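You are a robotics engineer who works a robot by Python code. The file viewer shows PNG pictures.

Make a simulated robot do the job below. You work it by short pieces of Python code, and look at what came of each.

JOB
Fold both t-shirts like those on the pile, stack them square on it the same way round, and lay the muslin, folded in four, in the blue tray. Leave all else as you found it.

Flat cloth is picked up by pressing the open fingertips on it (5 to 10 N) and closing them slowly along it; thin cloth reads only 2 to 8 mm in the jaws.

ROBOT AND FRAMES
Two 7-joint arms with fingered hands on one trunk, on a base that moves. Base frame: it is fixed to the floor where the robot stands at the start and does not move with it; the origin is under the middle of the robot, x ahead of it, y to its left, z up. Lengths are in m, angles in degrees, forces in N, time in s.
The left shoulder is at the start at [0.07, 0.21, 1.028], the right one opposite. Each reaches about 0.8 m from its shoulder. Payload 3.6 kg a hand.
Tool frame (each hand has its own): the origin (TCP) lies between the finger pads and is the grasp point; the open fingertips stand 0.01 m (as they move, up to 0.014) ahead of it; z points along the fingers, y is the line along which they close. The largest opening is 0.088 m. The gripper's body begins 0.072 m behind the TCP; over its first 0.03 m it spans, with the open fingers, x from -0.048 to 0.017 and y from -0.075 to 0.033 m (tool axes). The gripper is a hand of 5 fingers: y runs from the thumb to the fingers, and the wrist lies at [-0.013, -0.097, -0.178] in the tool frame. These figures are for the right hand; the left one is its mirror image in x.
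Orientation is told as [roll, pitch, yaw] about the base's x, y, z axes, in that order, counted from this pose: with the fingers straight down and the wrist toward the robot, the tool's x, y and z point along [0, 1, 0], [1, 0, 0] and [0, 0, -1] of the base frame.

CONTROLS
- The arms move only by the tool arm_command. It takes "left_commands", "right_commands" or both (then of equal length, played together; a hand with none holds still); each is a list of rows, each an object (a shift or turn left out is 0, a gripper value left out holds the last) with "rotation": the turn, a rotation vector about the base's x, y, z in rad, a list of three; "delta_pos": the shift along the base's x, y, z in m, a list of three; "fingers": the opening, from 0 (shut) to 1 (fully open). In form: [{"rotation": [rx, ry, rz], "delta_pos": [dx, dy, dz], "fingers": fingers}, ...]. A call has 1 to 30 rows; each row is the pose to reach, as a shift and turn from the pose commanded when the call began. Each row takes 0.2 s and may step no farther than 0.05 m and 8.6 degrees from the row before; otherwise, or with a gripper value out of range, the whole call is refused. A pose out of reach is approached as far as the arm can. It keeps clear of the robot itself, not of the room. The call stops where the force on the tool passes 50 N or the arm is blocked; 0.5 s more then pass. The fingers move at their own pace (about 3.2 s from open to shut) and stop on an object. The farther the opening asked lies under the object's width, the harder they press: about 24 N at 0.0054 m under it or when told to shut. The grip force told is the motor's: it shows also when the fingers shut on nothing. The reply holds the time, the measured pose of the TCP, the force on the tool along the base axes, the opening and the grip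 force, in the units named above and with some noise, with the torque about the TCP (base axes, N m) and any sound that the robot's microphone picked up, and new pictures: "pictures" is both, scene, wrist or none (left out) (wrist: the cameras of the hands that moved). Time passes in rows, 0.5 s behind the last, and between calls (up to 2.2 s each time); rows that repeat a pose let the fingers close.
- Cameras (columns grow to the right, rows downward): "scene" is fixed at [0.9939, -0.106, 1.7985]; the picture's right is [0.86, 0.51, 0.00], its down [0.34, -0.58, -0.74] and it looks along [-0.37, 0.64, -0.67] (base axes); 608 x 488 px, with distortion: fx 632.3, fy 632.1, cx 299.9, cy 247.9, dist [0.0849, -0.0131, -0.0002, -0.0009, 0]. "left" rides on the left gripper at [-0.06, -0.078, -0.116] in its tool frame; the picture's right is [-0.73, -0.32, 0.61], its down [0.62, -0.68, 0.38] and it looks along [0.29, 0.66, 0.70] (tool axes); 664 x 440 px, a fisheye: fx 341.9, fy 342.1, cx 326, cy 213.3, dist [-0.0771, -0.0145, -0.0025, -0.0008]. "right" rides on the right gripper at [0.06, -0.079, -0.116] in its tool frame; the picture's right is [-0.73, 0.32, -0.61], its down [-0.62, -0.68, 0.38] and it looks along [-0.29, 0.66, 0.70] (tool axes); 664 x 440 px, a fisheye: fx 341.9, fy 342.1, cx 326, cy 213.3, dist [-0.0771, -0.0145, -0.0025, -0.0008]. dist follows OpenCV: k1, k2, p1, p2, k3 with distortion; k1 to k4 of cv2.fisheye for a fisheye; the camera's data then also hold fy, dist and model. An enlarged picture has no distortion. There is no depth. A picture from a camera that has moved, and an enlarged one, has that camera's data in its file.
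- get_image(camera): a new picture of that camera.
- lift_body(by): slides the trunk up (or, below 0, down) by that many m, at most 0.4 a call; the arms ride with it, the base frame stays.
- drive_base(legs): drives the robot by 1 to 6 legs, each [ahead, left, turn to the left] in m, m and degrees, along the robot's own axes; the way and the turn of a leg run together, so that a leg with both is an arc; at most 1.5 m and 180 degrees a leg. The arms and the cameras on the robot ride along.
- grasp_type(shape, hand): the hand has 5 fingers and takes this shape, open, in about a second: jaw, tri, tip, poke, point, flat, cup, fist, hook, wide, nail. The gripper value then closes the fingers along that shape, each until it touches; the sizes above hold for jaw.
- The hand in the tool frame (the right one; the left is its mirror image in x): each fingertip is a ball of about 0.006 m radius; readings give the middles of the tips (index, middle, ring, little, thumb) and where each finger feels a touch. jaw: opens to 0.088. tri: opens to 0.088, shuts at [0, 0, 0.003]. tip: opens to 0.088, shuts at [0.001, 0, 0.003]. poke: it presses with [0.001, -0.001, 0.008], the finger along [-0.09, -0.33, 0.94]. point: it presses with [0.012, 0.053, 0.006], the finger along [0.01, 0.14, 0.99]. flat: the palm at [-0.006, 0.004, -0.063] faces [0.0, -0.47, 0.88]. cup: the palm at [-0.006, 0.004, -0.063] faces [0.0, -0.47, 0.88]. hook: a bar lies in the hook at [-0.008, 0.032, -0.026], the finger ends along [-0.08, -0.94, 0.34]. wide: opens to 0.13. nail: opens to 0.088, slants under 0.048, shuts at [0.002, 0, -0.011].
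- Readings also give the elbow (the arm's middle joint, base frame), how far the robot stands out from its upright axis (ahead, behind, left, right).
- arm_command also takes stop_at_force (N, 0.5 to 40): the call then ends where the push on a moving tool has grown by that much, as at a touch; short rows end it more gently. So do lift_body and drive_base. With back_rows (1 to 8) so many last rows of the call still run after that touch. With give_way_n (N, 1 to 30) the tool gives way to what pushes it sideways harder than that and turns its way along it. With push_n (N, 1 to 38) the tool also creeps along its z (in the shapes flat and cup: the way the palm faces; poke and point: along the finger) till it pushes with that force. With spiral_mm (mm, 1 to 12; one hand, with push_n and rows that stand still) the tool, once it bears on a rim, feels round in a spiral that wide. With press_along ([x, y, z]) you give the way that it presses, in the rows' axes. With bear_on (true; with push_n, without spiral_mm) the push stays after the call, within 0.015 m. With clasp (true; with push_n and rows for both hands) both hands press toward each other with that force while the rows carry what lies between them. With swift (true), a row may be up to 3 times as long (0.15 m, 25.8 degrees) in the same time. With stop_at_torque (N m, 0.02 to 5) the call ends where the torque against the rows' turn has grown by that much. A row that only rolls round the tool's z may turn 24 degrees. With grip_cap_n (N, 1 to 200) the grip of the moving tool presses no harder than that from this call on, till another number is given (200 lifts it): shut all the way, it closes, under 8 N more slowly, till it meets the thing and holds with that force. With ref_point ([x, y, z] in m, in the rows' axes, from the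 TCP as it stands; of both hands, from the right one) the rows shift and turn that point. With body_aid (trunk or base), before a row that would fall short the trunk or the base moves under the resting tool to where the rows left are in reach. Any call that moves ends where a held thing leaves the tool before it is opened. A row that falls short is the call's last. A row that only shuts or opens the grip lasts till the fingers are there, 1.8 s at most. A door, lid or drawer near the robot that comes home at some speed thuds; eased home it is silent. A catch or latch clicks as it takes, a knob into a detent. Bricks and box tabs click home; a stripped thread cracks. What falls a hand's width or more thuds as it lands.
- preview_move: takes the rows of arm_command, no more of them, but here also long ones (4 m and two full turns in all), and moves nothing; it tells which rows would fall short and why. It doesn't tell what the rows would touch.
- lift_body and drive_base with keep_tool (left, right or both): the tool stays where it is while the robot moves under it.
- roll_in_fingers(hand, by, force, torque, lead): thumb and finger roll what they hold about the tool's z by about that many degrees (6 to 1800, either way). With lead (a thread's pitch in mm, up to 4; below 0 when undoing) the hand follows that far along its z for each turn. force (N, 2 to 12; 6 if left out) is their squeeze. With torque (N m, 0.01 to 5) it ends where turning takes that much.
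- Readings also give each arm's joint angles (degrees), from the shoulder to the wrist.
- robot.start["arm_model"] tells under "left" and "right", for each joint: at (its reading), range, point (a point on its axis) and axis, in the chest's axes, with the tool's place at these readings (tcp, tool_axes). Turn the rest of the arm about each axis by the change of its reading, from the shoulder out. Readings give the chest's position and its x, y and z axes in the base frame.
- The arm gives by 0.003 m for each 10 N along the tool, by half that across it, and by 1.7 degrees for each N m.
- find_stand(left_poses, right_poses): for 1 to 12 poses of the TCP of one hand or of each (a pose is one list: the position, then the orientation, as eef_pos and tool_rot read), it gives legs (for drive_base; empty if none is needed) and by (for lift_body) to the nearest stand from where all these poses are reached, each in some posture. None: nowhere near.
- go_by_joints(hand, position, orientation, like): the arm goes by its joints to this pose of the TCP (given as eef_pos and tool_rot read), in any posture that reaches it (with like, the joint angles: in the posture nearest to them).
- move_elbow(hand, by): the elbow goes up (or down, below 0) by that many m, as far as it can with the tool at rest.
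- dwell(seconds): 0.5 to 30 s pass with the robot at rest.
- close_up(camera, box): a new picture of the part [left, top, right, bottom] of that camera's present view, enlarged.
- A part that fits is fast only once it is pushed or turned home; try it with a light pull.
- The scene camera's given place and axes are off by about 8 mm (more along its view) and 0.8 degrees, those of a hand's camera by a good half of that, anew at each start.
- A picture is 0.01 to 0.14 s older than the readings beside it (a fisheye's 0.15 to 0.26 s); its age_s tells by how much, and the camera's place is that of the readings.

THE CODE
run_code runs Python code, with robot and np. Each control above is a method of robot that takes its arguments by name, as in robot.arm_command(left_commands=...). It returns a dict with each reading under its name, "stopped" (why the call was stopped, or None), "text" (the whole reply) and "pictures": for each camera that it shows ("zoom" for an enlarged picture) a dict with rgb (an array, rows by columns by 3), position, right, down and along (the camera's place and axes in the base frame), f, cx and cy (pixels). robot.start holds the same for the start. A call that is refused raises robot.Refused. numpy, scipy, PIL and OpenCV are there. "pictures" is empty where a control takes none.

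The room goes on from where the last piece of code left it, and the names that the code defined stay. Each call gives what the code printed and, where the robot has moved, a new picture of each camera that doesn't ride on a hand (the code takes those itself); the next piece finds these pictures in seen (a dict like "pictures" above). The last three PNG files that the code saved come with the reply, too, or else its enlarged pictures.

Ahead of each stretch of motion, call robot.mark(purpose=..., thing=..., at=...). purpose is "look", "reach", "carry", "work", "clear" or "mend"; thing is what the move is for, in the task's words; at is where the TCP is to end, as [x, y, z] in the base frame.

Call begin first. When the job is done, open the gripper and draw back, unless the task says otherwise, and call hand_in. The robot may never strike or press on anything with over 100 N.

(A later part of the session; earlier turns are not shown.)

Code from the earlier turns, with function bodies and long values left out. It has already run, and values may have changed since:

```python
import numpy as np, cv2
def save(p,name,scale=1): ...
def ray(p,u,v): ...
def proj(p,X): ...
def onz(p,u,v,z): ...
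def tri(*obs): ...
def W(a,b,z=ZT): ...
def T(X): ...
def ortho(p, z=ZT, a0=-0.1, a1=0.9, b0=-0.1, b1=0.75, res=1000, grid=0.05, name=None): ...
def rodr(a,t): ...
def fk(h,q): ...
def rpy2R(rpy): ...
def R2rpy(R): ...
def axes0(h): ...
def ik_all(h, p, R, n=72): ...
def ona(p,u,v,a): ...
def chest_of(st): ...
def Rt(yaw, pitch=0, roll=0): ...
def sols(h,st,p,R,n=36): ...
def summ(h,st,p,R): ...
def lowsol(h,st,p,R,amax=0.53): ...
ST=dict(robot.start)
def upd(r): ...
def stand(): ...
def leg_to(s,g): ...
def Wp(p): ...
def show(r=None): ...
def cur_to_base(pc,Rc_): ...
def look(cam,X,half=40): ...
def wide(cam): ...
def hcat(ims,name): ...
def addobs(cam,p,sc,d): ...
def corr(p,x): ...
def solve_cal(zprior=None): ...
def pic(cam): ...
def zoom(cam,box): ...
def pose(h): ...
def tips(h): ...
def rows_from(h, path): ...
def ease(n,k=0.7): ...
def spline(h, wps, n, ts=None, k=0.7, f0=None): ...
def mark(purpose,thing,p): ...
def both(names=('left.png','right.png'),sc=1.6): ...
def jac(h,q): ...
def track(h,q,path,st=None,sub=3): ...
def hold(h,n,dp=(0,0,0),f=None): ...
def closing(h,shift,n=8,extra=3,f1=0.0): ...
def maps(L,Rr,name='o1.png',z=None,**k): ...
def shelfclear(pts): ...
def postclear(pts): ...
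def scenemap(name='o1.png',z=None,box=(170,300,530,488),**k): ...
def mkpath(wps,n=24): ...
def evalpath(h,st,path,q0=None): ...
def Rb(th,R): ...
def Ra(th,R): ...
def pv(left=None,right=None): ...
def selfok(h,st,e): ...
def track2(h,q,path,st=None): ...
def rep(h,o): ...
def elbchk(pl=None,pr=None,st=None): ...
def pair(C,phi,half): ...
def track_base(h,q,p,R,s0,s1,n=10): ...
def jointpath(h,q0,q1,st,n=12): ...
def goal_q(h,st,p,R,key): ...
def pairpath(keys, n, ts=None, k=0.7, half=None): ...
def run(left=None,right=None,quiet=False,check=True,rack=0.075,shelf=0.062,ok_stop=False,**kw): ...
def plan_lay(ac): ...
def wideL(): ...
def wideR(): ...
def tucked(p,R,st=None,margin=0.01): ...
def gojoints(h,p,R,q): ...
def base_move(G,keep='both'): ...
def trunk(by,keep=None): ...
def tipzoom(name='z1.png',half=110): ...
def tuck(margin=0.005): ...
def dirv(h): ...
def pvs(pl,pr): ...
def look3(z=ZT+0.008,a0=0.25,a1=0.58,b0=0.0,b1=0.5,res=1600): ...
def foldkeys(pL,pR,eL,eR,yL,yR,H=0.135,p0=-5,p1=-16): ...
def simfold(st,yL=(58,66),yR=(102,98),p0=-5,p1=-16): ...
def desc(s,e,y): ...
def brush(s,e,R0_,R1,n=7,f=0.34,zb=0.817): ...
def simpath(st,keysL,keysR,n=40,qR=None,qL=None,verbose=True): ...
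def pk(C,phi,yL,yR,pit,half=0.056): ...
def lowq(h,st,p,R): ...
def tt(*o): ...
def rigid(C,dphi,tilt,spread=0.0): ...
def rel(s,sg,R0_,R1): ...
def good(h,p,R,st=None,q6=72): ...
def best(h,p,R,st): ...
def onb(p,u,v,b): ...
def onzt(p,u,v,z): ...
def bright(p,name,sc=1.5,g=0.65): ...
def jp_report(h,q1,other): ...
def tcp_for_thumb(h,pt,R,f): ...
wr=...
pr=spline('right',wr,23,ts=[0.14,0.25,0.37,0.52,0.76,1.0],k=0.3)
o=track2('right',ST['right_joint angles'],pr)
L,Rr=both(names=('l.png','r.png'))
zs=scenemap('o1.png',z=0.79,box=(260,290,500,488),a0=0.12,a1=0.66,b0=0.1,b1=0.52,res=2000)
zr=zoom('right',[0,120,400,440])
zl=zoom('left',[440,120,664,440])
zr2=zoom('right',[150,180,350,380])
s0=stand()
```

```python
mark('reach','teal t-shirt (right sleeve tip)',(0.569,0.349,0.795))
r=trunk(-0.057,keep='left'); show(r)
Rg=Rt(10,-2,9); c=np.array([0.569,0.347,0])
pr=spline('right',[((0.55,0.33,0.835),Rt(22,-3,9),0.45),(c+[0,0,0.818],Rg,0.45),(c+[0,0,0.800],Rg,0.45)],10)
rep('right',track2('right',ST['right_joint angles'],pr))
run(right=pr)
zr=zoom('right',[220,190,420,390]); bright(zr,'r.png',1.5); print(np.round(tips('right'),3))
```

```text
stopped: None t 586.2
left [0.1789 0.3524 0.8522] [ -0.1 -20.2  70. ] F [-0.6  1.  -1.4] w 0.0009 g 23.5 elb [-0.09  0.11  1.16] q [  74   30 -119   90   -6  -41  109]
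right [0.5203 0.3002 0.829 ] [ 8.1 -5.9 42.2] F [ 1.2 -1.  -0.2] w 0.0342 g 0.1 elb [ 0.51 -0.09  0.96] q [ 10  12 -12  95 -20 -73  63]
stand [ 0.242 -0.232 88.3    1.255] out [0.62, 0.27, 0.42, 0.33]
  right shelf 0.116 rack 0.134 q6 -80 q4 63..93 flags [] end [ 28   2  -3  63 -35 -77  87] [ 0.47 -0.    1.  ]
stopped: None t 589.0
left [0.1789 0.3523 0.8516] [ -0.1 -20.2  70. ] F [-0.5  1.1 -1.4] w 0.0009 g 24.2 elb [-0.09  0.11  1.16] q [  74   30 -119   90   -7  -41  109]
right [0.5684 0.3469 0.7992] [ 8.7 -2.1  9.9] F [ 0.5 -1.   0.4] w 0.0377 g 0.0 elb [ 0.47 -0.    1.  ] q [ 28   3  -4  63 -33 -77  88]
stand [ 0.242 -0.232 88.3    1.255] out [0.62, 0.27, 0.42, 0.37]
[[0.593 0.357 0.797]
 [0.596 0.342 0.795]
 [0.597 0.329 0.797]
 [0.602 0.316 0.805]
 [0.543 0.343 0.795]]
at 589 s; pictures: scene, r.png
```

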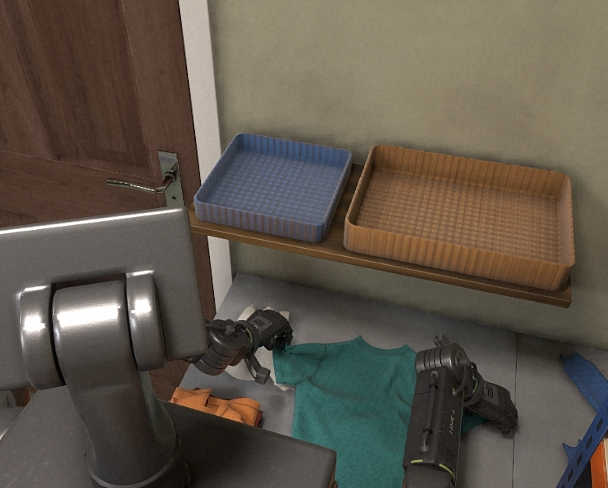

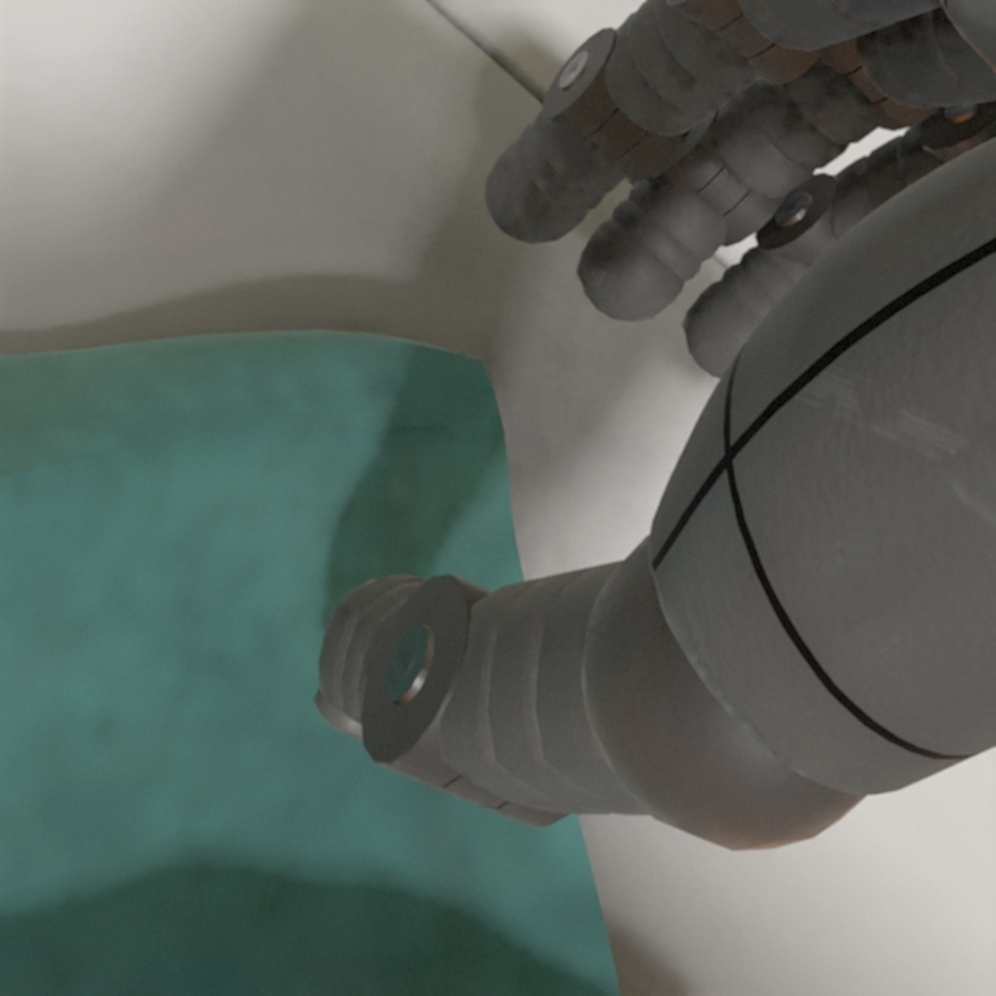

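```python
mark('work','teal t-shirt (pinch the right sleeve tip)',(0.572,0.348,0.793))
run(right=hold('right',5,(0,0,-0.005)),push_n=4,press_along=[0,0,-1],allow_flags=True)
assert ST['right_force'][2]>2
p0,R0_=pose('right'); d=dirv('right'); pr=[]
for i in range(1,10):
    t=i/9; pr.append((p0+d*0.003*t,Rt(10,-2-6*t,9),0.45*(1-t)))
pr+=[pr[-1]]*3
run(right=pr,push_n=4,press_along=[0,0,-1],ok_stop=True,allow_flags=True)
zr=zoom('right',[220,190,420,390]); bright(zr,'r.png',1.5); print(np.round(tips('right'),3))
```

```text
stopped: None t 590.6
left [0.1786 0.3519 0.852 ] [ -0.1 -20.2  70. ] F [-0.7  1.2 -1.6] w 0.0009 g 24.2 elb [-0.09  0.11  1.16] q [  74   30 -119   90   -6  -41  109]
right [0.5686 0.3466 0.7924] [ 8.8 -2.   9.9] F [ 0.4 -0.2  3. ] w 0.0391 g 0.1 elb [ 0.47 -0.    1.  ] q [ 28   3  -4  61 -33 -76  88]
stand [ 0.242 -0.232 88.3    1.255] out [0.62, 0.27, 0.42, 0.37]
stopped: None t 593.6
left [0.1786 0.3519 0.8521] [ -0.1 -20.2  70. ] F [-0.6  1.2 -1.4] w 0.0009 g 24.1 elb [-0.09  0.11  1.16] q [  74   30 -119   90   -6  -41  109]
right [0.5715 0.3476 0.7912] [ 8.7 -7.8 10.2] F [-2.  -1.5  3.1] w 0.001 g 24.1 elb [ 0.47 -0.    1.  ] q [ 28   3  -7  59 -39 -75  92]
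stand [ 0.242 -0.232 88.3    1.255] out [0.62, 0.27, 0.42, 0.36]
[[0.578 0.356 0.789]
 [0.582 0.34  0.787]
 [0.579 0.325 0.789]
 [0.579 0.312 0.796]
 [0.578 0.347 0.795]]
at 594 s; pictures: scene, r.png
```

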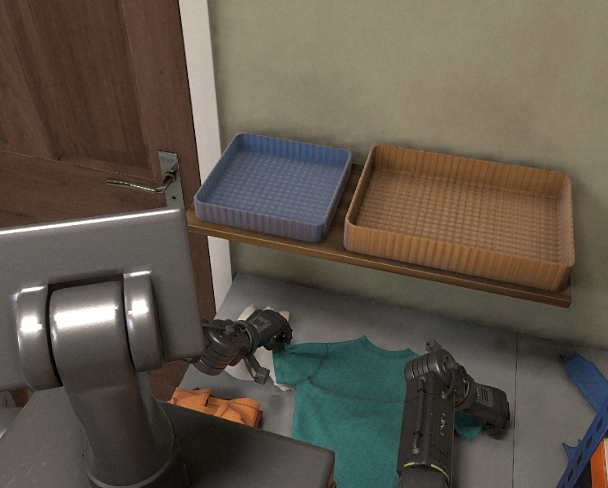

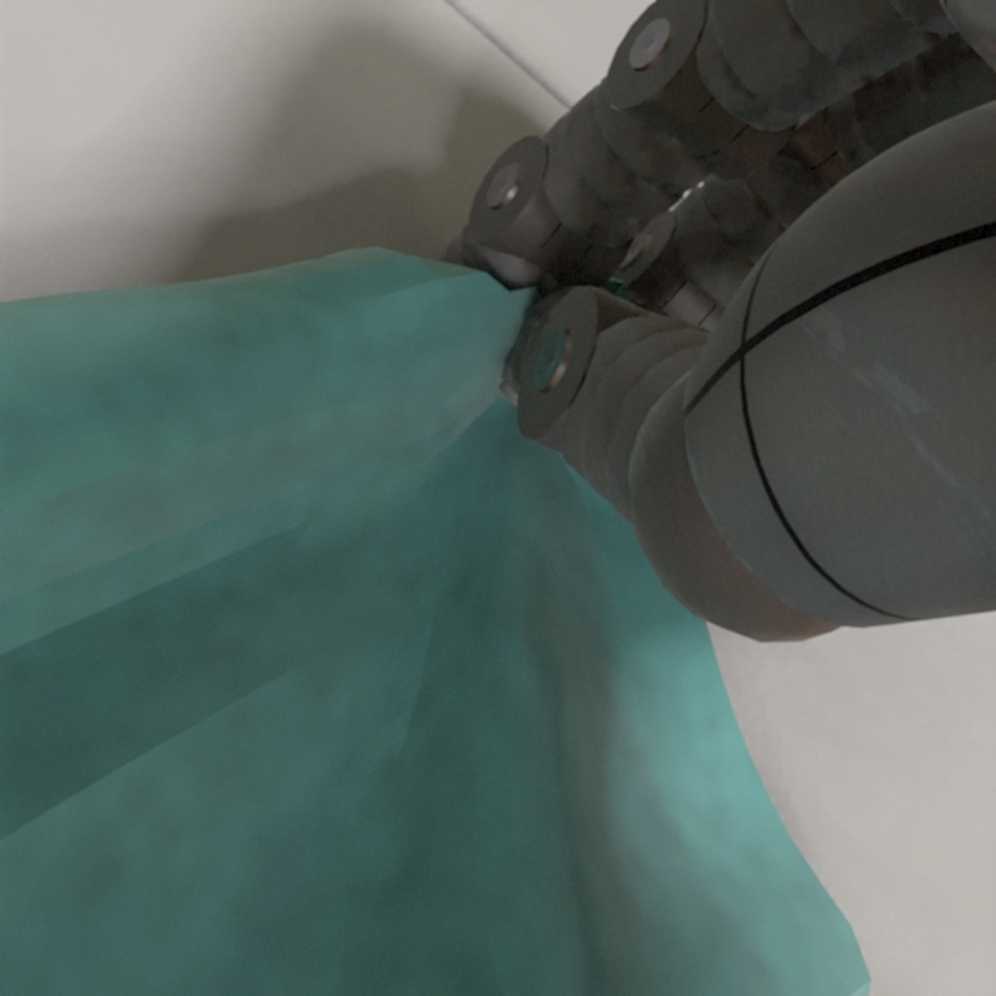

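```python
zs=scenemap('o1.png',z=0.79,box=(260,290,500,488),a0=0.12,a1=0.66,b0=0.1,b1=0.52,res=2000)
wl=[((0.205,0.368,0.875),Rt(69,-20),None),((0.265,0.38,0.89),Rt(68,-20),None),((0.34,0.387,0.875),Rt(66,-20),None),((0.402,0.39,0.828),Rt(63,-20),None)]
pl=spline('left',wl,18); pr=spline('right',[((0.577,0.372,0.82),Rt(14,-8,9),None)],6); pr+=[pr[-1]]*12
rep('left',track2('left',ST['left_joint angles'],pl)); rep('right',track2('right',ST['right_joint angles'],pr)); print(pvs(pl,pr))
```

```text
left shelf 0.112 rack 0.316 q6 -41 q4 37..89 flags [] end [  65  -13 -120   37   11  -24   99] [0.13 0.1  1.12]
  right shelf 0.125 rack 0.142 q6 -75 q4 59..59 flags [] end [ 31   4  -7  59 -37 -75  87] [0.48 0.01 1.01]
every row is in reach
at 595 s; pictures: scene, o1.png
```

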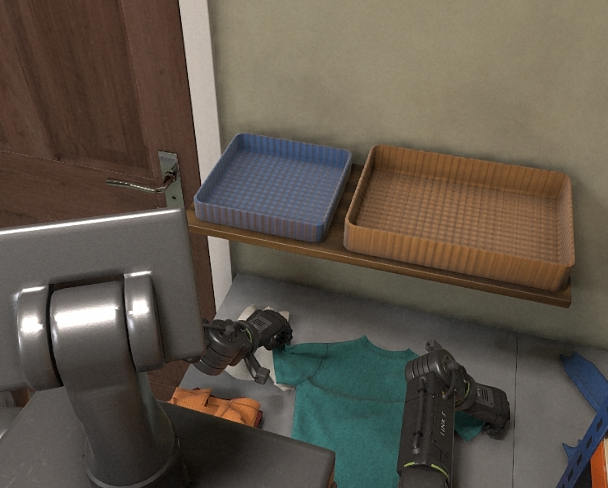

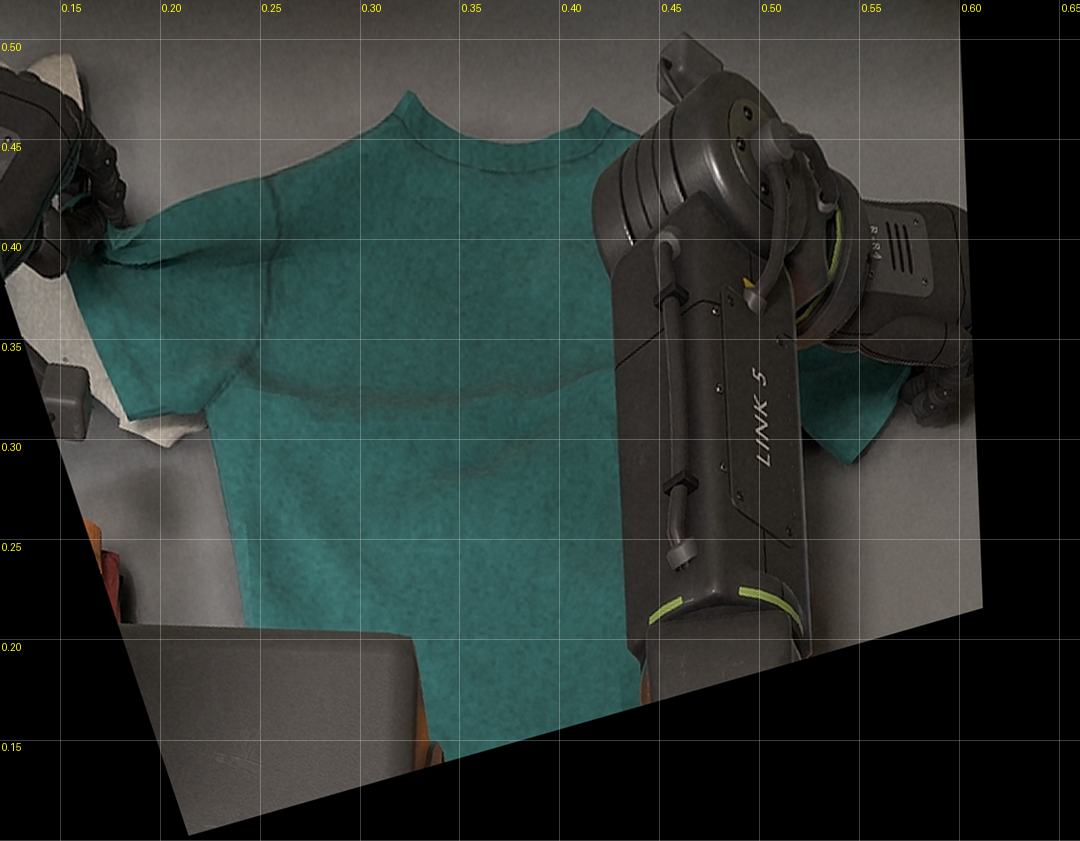

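```python
def segd(X,A,B):
    t=np.clip((X-A)@(B-A)/((B-A)@(B-A)),0,1); return np.linalg.norm(X-(A+t*(B-A)))
def campos(h,p,R): return np.array(p)+R@np.array([-0.06 if h=='left' else 0.06,-0.079,-0.116])
def armgap(oL,pl,oR,pr):
    out=[]
    for xl,(p,R,_),xr,(p2,R2,_) in zip(oL,pl,oR,pr):
        cl=campos('left',p,R); cr=campos('right',p2,R2); A=xl[1];B=xr[1]
        segL=[(A[3],A[5]),(A[5],A[6]),(A[6],np.array(p))]; segR=[(B[3],B[5]),(B[5],B[6]),(B[6],np.array(p2))]
        d1=min(segd(cl,*s) for s in segR); d2=min(segd(cr,*s) for s in segL); d3=min(segd(a*(1-t)+b*t,*s) for a,b in segL for t in np.linspace(0,1,8) for s in segR)
        out.append((d1,d2,d3,np.linalg.norm(cl-cr)))
    return np.round(np.min(out,0),3)
for yl,yr in ((63,14),(56,14),(56,35),(52,45)):
    wl=[((0.205,0.368,0.875),Rt(69,-20),None),((0.265,0.38,0.89),Rt(66,-20),None),((0.34,0.387,0.875),Rt((66+yl)/2,-20),None),((0.402,0.39,0.828),Rt(yl,-20),None)]
    pl=spline('left',wl,18); pr=spline('right',[((0.58,0.372,0.82),Rt(yr,-6,9),None)],8); pr+=[pr[-1]]*10
    oL=track2('left',ST['left_joint angles'],pl); oR=track2('right',ST['right_joint angles'],pr)
    print(yl,yr,armgap(oL,pl,oR,pr)); rep('left',oL); rep('right',oR)
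```

```text
63 14 [0.107 0.126 0.144 0.152]
  left shelf 0.111 rack 0.316 q6 -41 q4 37..89 flags [] end [  65  -13 -120   37   11  -24   99] [0.13 0.1  1.12]
  right shelf 0.120 rack 0.138 q6 -75 q4 59..59 flags [] end [ 31   4  -6  59 -35 -75  85] [0.48 0.01 1.01]
56 14 [0.118 0.128 0.152 0.16 ]
  left shelf 0.111 rack 0.329 q6 -41 q4 36..89 flags [] end [  66  -11 -121   36    8  -17   99] [0.13 0.1  1.12]
  right shelf 0.120 rack 0.138 q6 -75 q4 59..59 flags [] end [ 31   4  -6  59 -35 -75  85] [0.48 0.01 1.01]
56 35 [0.142 0.126 0.172 0.133]
  left shelf 0.111 rack 0.329 q6 -41 q4 36..89 flags [] end [  66  -11 -121   36    8  -17   99] [0.13 0.1  1.12]
  right shelf 0.131 rack 0.107 q6 -75 q4 60..70 flags [] end [ 25  11  -8  70 -21 -65  66] [ 0.51 -0.02  0.99]
52 45 [0.165 0.134 0.176 0.132]
  left shelf 0.109 rack 0.337 q6 -41 q4 35..89 flags [] end [  66  -11 -121   35    6  -12   99] [0.12 0.1  1.12]
  right shelf 0.136 rack 0.089 q6 -74 q4 60..73 flags [] end [ 23  14  -9  73 -12 -60  57] [ 0.53 -0.03  0.99]
at 595 s; pictures: none, as the robot has not moved
```

```python
yl,yr=60,24
wl=[((0.205,0.368,0.875),Rt(69,-20),None),((0.265,0.38,0.89),Rt(66,-20),None),((0.34,0.387,0.875),Rt((66+yl)/2,-20),None),((0.398,0.39,0.83),Rt(yl,-20),None)]
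pl=spline('left',wl,18); pr=spline('right',[((0.579,0.372,0.82),Rt(yr,-6,9),None)],8); pr+=[pr[-1]]*10
mark('work','teal t-shirt (fold the left side in)',pl[-1][0])
run(left=pl,right=pr,ok_stop=True)
L,Rr=both(names=('l.png','r.png')); zs=scenemap('o1.png',z=0.80,box=(260,290,500,488),a0=0.12,a1=0.66,b0=0.1,b1=0.52,res=2000)
```

```text
stopped: None t 599.9
left [0.3976 0.3904 0.8296] [  0.2 -20.1  60.2] F [-0.5  1.3 -1.5] w 0.0009 g 23.9 elb [0.11 0.1  1.11] q [  63   -9 -109   40    8  -24   89]
right [0.5792 0.3715 0.8182] [ 9.3 -6.2 23.7] F [ 0.5 -1.1  0. ] w 0.0003 g 10.9 elb [ 0.49 -0.01  1.  ] q [ 27   7  -7  66 -29 -70  77]
stand [ 0.242 -0.232 88.3    1.255] out [0.66, 0.27, 0.27, 0.36]
at 600 s; pictures: scene, l.png, r.png, o1.png
```

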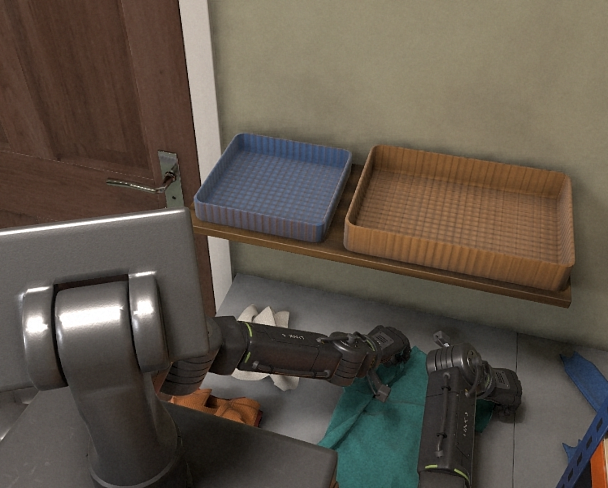

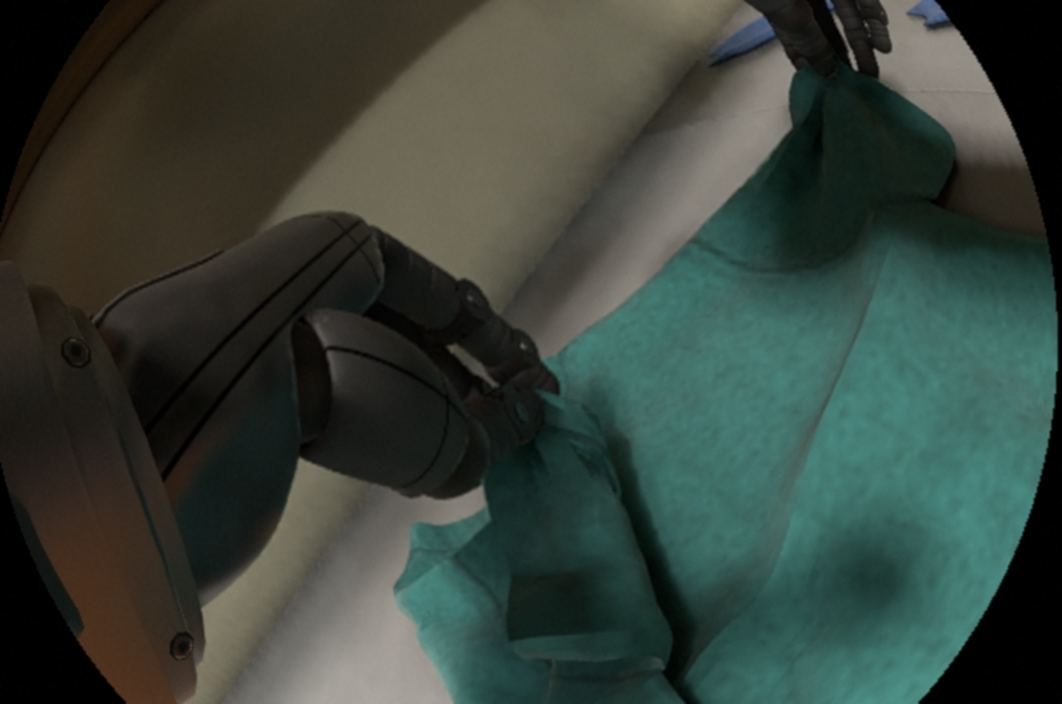

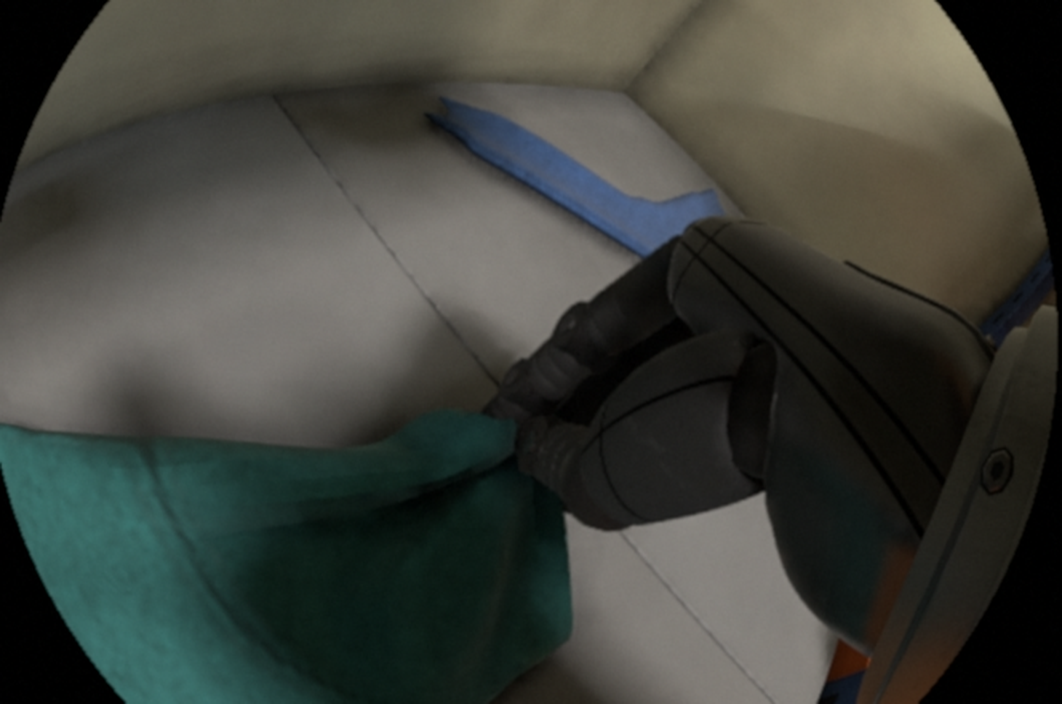

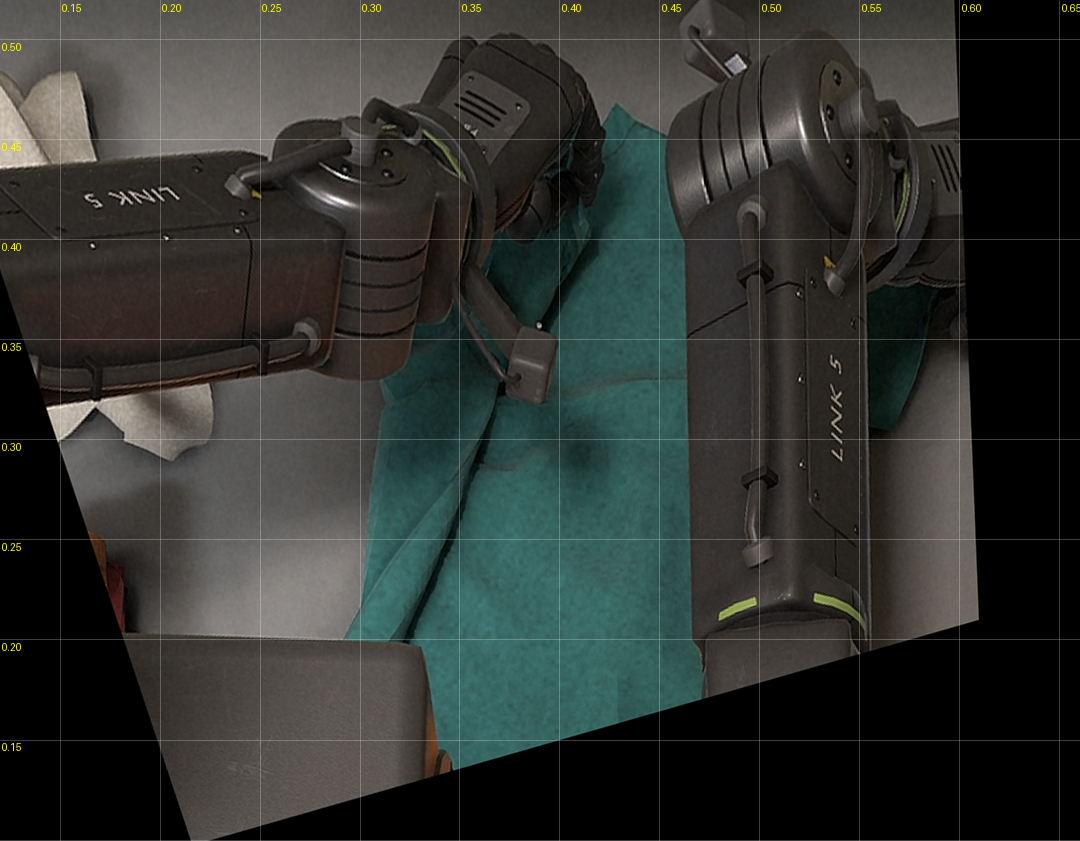

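```python
zl=zoom('left',[220,220,480,440]); bright(zl,'l.png',1.5)
zl2=zoom('left',[200,200,664,440])
hcat([ortho(zl,z=0.805,a0=0.26,a1=0.50,b0=0.26,b1=0.52,res=2500,grid=0.02),ortho(zl2,z=0.80,a0=0.26,a1=0.60,b0=0.15,b1=0.52,res=1760,grid=0.02)],'o1.png')
zr=zoom('right',[250,210,400,360]); bright(zr,'r.png',1.2); print(np.round(tips('right'),3))
```

```text
[[0.583 0.38  0.816]
 [0.593 0.367 0.813]
 [0.589 0.349 0.814]
 [0.595 0.338 0.823]
 [0.587 0.371 0.821]]
at 600 s; pictures: l.png, o1.png, r.png
```

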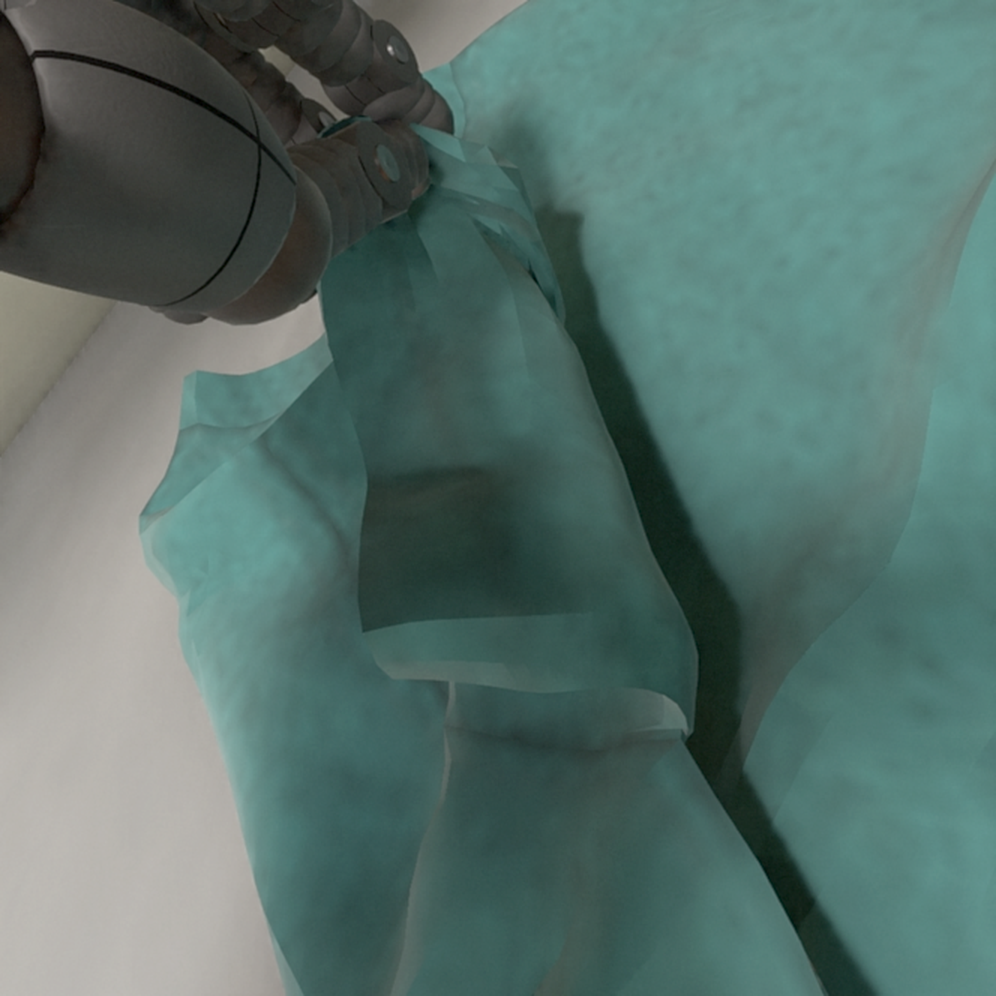

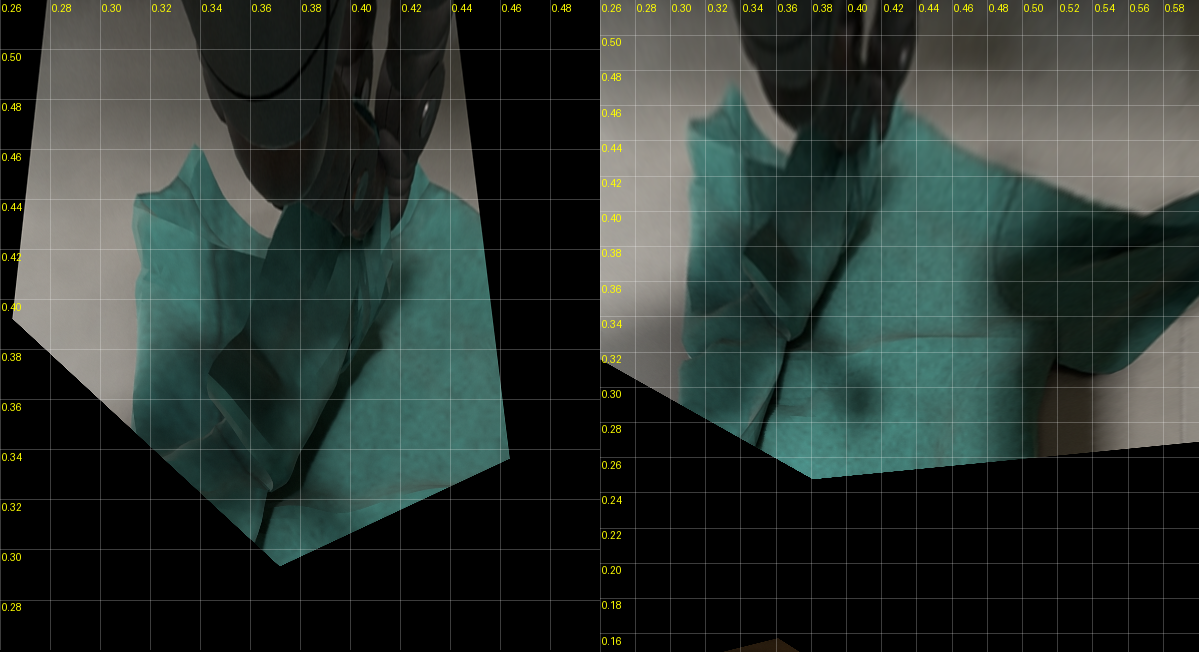

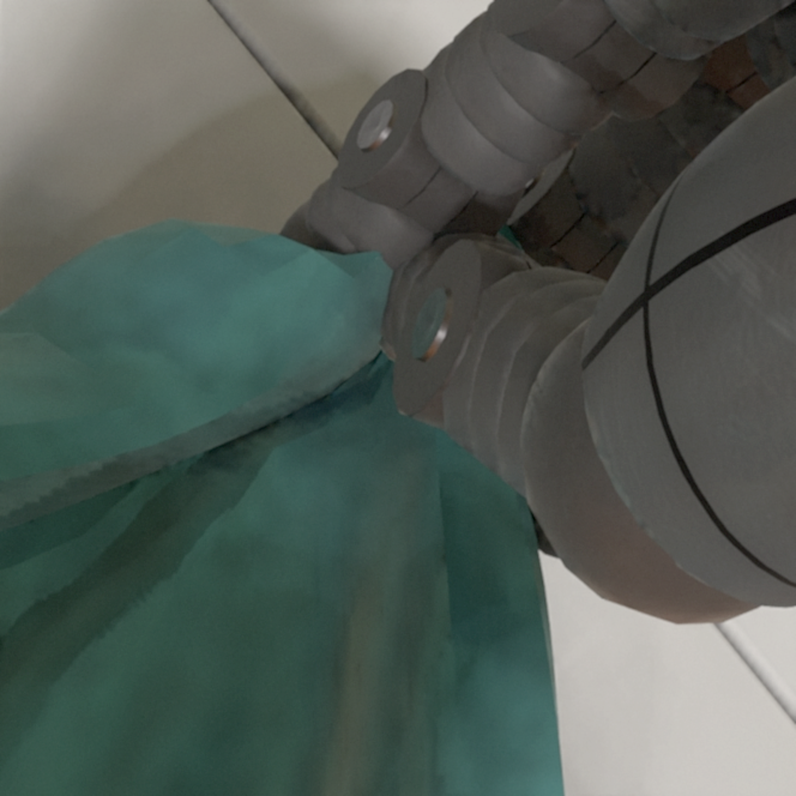

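```python
for y_,b_,pit in ((85,0.382,-20),(100,0.375,-15),(115,0.365,-10),(125,0.355,-5)):
    wl=[((0.386,0.385,0.85),Rt((60+y_)/2,-18),None),((0.382,b_,0.816),Rt(y_,pit),None)]
    pl=spline('left',wl,12); oL=track2('left',ST['left_joint angles'],pl); rep('left',oL)
    oR=track2('right',ST['right_joint angles'],hold('right',12)); print(y_,armgap(oL,pl,oR,hold('right',12)),pvs(pl,None))
```

```text
left shelf 0.138 rack 0.276 q6 -47 q4 33..49 flags [(11, 'X')] end [  58  -16 -107   33    7  -46  100] [0.16 0.08 1.1 ]
85 [0.09  0.118 0.139 0.123] every row is in reach
  left shelf 0.141 rack 0.246 q6 -56 q4 24..47 flags [(8, 'X'), (9, 'X'), (10, 'X'), (11, 'X')] end [ 55 -23 -94  24   7 -56  96] [0.19 0.06 1.1 ]
100 [0.07  0.115 0.106 0.096] left hand would fall short: row 10, 11, 12 (row 10: the arm would meet the robot's body; short by 0.006 m and 2.0 degrees; the last pose is in reach with the trunk moved 
  left shelf 0.142 rack 0.239 q6 -74 q4 33..45 flags [(6, 'X'), (7, 'X'), (8, 'X'), (9, 'X'), (10, 'X'), (11, 'X')] end [ 56 -19 -89  35  11 -74 101] [0.17 0.07 1.1 ]
115 [0.049 0.109 0.098 0.072] left hand would fall short: row 7, 8, 9, 10, 11, 12 (row 7: the arm would meet the other arm; short by 0.003 m and 5.0 degrees; the last pose is in reach with the trunk m
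  left shelf 0.137 rack 0.237 q6 -80 q4 32..44 flags [(5, 'X'), (6, 'X'), (7, 'X'), (8, 'X'), (9, 'X'), (10, 'X'), (11, 'X')] end [ 57 -20 -88  34  18 -80 106] [0.17 0.08 1.11]
125 [0.039 0.106 0.096 0.056] left hand would fall short: row 6, 7, 8, 9, 10, 11, 12 (row 6: the arm would meet the other arm; short by 0.002 m and 6.0 degrees; no clear posture reaches the last pose
at 600 s; pictures: scene
```

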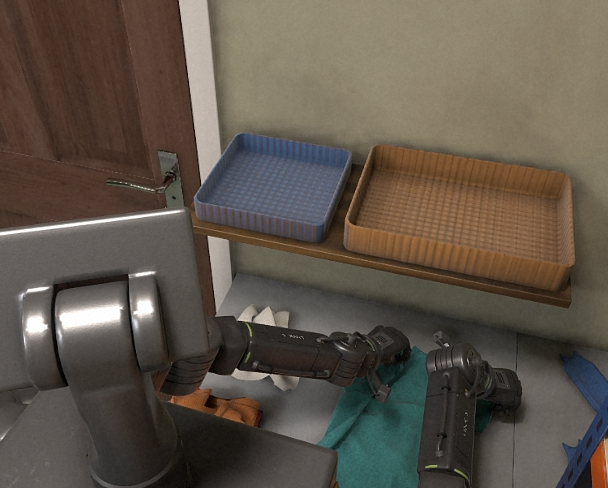

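```python
wl=[((0.388,0.386,0.848),Rt(70,-19),0.0),((0.384,0.382,0.816),Rt(80,-20),0.0),((0.384,0.381,0.815),Rt(80,-20),0.14),((0.386,0.379,0.820),Rt(80,-20),0.28),((0.39,0.365,0.858),Rt(76,-19),0.32),((0.36,0.31,0.885),Rt(66,-15),0.35)]
pl=spline('left',wl,23,ts=[0.2,0.42,0.53,0.64,0.8,1.0],k=0.3)
run(left=pl,ok_stop=True)
L,Rr=both(names=('l.png',None)); zl=zoom('left',[220,130,500,410]); bright(zl,'z.png',1.5)
ortho(L,z=0.80,a0=0.22,a1=0.60,b0=0.12,b1=0.52,res=2200,grid=0.02,name='o1.png')
```

```text
stopped: None t 606.5
left [0.3601 0.3105 0.8848] [ -0.2 -14.5  66. ] F [-0.6  1.  -1.1] w 0.0289 g 0.0 elb [0.02 0.11 1.1 ] q [ 60  10 -93  83  11 -56  76]
right [0.5788 0.3715 0.8182] [ 9.3 -6.2 23.7] F [ 0.7 -1.1  0.1] w 0.0003 g 11.1 elb [ 0.49 -0.01  1.  ] q [ 27   7  -7  66 -29 -70  77]
stand [ 0.242 -0.232 88.3    1.255] out [0.64, 0.27, 0.29, 0.36]
at 606 s; pictures: scene, l.png, z.png, o1.png
```

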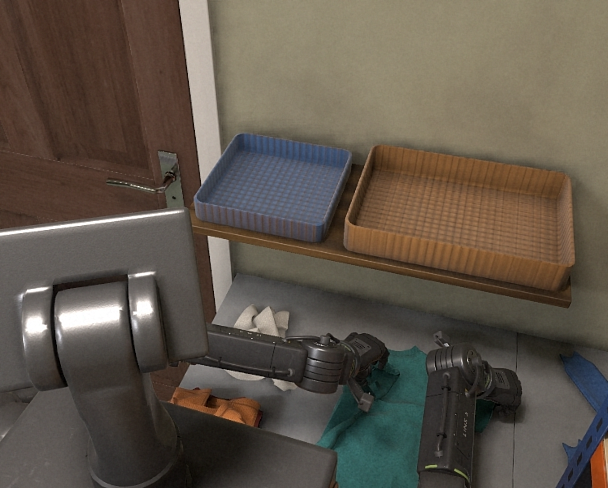

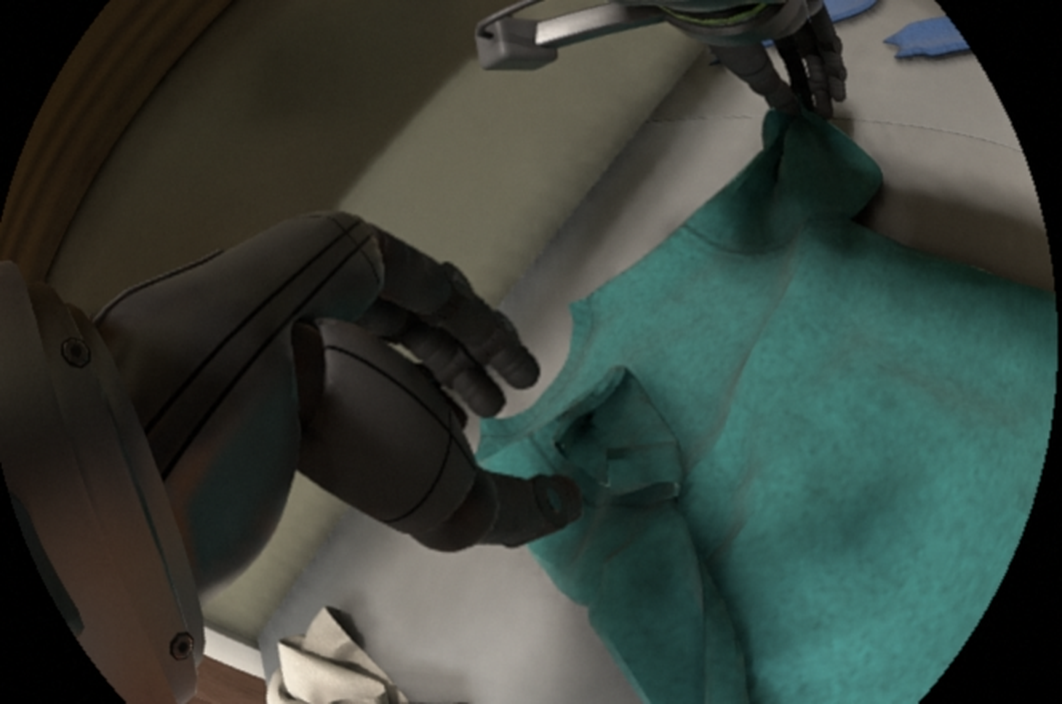

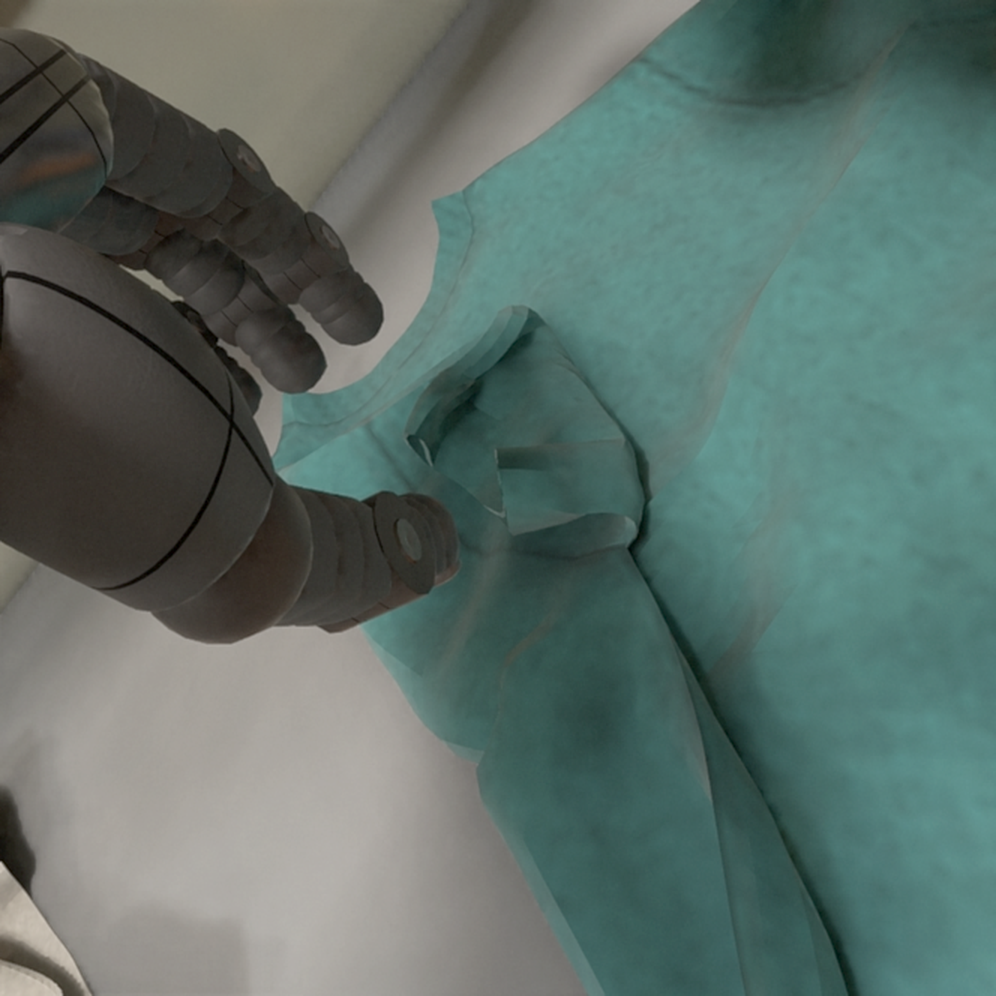

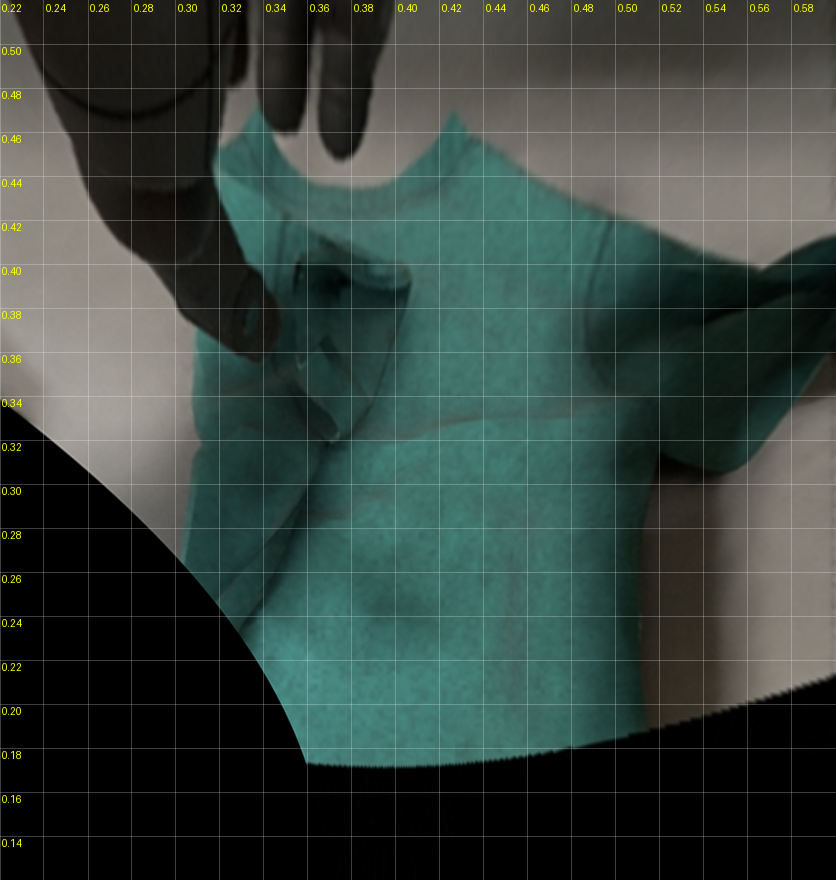

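```python
zs=zoom('scene',[350,335,430,415]); bright(zs,'s.png',1.6)
for nm,uv in (('cuff far corner',(408,437)),('cuff mid',(498,450)),('cuff near corner',(512,532)),('fold far',(528,308)),('armpit',(632,545))):
    print(nm,[onzt(zl,uv[0]/1.5,uv[1]/1.5,z) for z in (0.795,0.81,0.825)],[np.round(proj(zs,onz(zl,uv[0]/1.5,uv[1]/1.5,z))*1.6) for z in (0.795,0.81,0.825)])
```

```text
cuff far corner [array([0.355, 0.406, 0.795]), array([0.356, 0.388, 0.81 ]), array([0.357, 0.37 , 0.825])] [array([324., 269.]), array([320., 293.]), array([316., 319.])]
cuff mid [array([0.368, 0.372, 0.795]), array([0.368, 0.357, 0.81 ]), array([0.368, 0.342, 0.825])] [array([359., 417.]), array([353., 432.]), array([347., 448.])]
cuff near corner [array([0.354, 0.351, 0.795]), array([0.355, 0.338, 0.81 ]), array([0.356, 0.325, 0.825])] [array([267., 484.]), array([267., 495.]), array([267., 506.])]
fold far [array([0.407, 0.397, 0.795]), array([0.404, 0.38 , 0.81 ]), array([0.401, 0.363, 0.825])] [array([576., 364.]), array([556., 383.]), array([535., 402.])]
armpit [array([0.369, 0.321, 0.795]), array([0.369, 0.31 , 0.81 ]), array([0.369, 0.299, 0.825])] [array([317., 630.]), array([314., 631.]), array([310., 632.])]
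at 606 s; pictures: s.png
```

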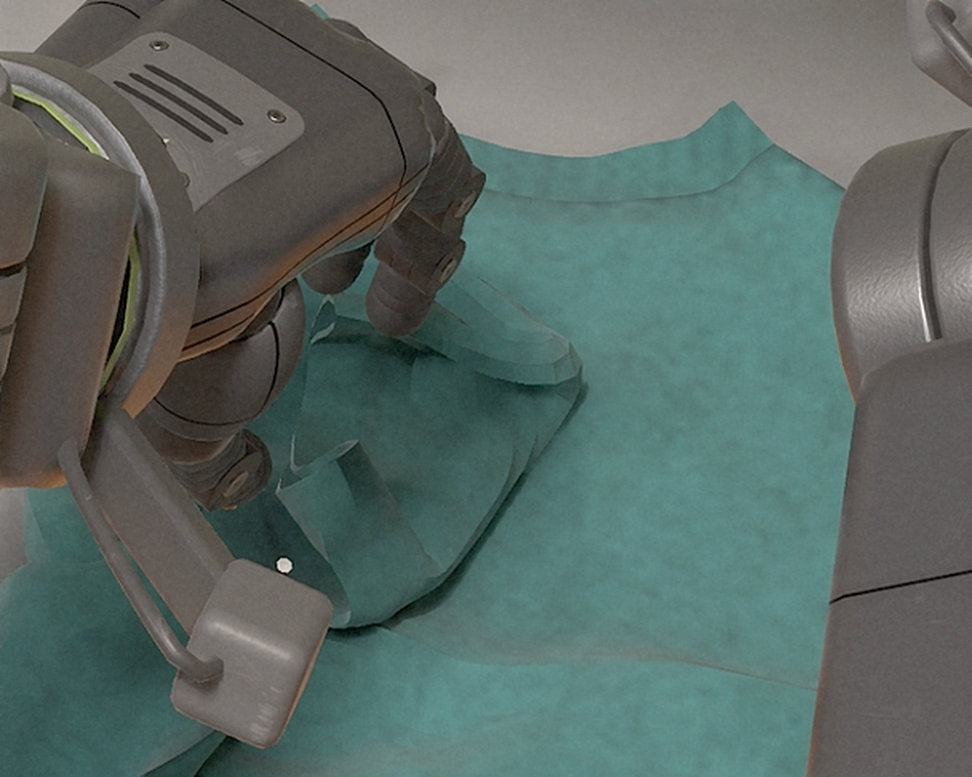

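```python
st=stand()
for pit in (-10,-20,-30):
    for roll in (5,15,25):
        ok=[y for y in range(10,71,5) if any(abs(x[1][5])<77 and x[1][3]>25 and selfok('right',st,x[2]) and abs(x[0])<110 for x in sols('right',st,(0.367,0.38,0.825),Rt(y,pit,roll),60))]
        print(pit,roll,ok[:1])
```

```text
-10 5 [40]
-10 15 [25]
-10 25 [20]
-20 5 [35]
-20 15 [30]
-20 25 [20]
-30 5 [40]
-30 15 [30]
-30 25 [25]
at 606 s; pictures: none, as the robot has not moved
```

```python
wr=[((0.556,0.378,0.858),Rt(25,-10,10),None),((0.495,0.383,0.882),Rt(27,-15,12),None),((0.425,0.383,0.868),Rt(31,-20,14),None),((0.376,0.382,0.83),Rt(34,-22,15),None)]
n=20
pr=spline('right',wr,n); pl=spline('left',[((0.30,0.19,0.89),Rt(45,-11),0.4),((0.265,0.10,0.872),Rt(25,-8),0.42)],14); pl+=[pl[-1]]*(n-14)
oL=track2('left',ST['left_joint angles'],pl); oR=track2('right',ST['right_joint angles'],pr); rep('left',oL); rep('right',oR); print(armgap(oL,pl,oR,pr))
mark('work','teal t-shirt (fold the right side in)',pr[-1][0])
run(left=pl,right=pr,ok_stop=True)
L,Rr=both(names=('l.png','r.png')); zs=scenemap('o1.png',z=0.80,box=(260,290,500,488),a0=0.12,a1=0.66,b0=0.1,b1=0.52,res=2000)
```

```text
left shelf 0.148 rack 0.323 q6 -56 q4 86..124 flags [] end [  65   38 -112  124   14  -40   55] [-0.12  0.08  1.14]
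  right shelf 0.093 rack 0.127 q6 -77 q4 61..76 flags [] end [ 26  -8 -28  61 -54 -70  98] [ 0.41 -0.01  0.99]
[0.125 0.148 0.119 0.223]
stopped: None t 611.6
left [0.265  0.0993 0.8723] [ 0.1 -8.3 24.9] F [-0.1 -0.1 -0.7] w 0.0343 g 0.0 elb [-0.12  0.08  1.13] q [  65   37 -112  125   13  -40   56]
right [0.376  0.3817 0.8306] [ 14.6 -22.1  34.2] F [ 1.1 -1.3  0.3] w 0.0002 g 11.1 elb [ 0.43 -0.    1.  ] q [ 30  -1 -40  62 -43 -76 102]
stand [ 0.242 -0.232 88.3    1.255] out [0.64, 0.27, 0.44, 0.27]
at 612 s; pictures: scene, l.png, r.png, o1.png
```

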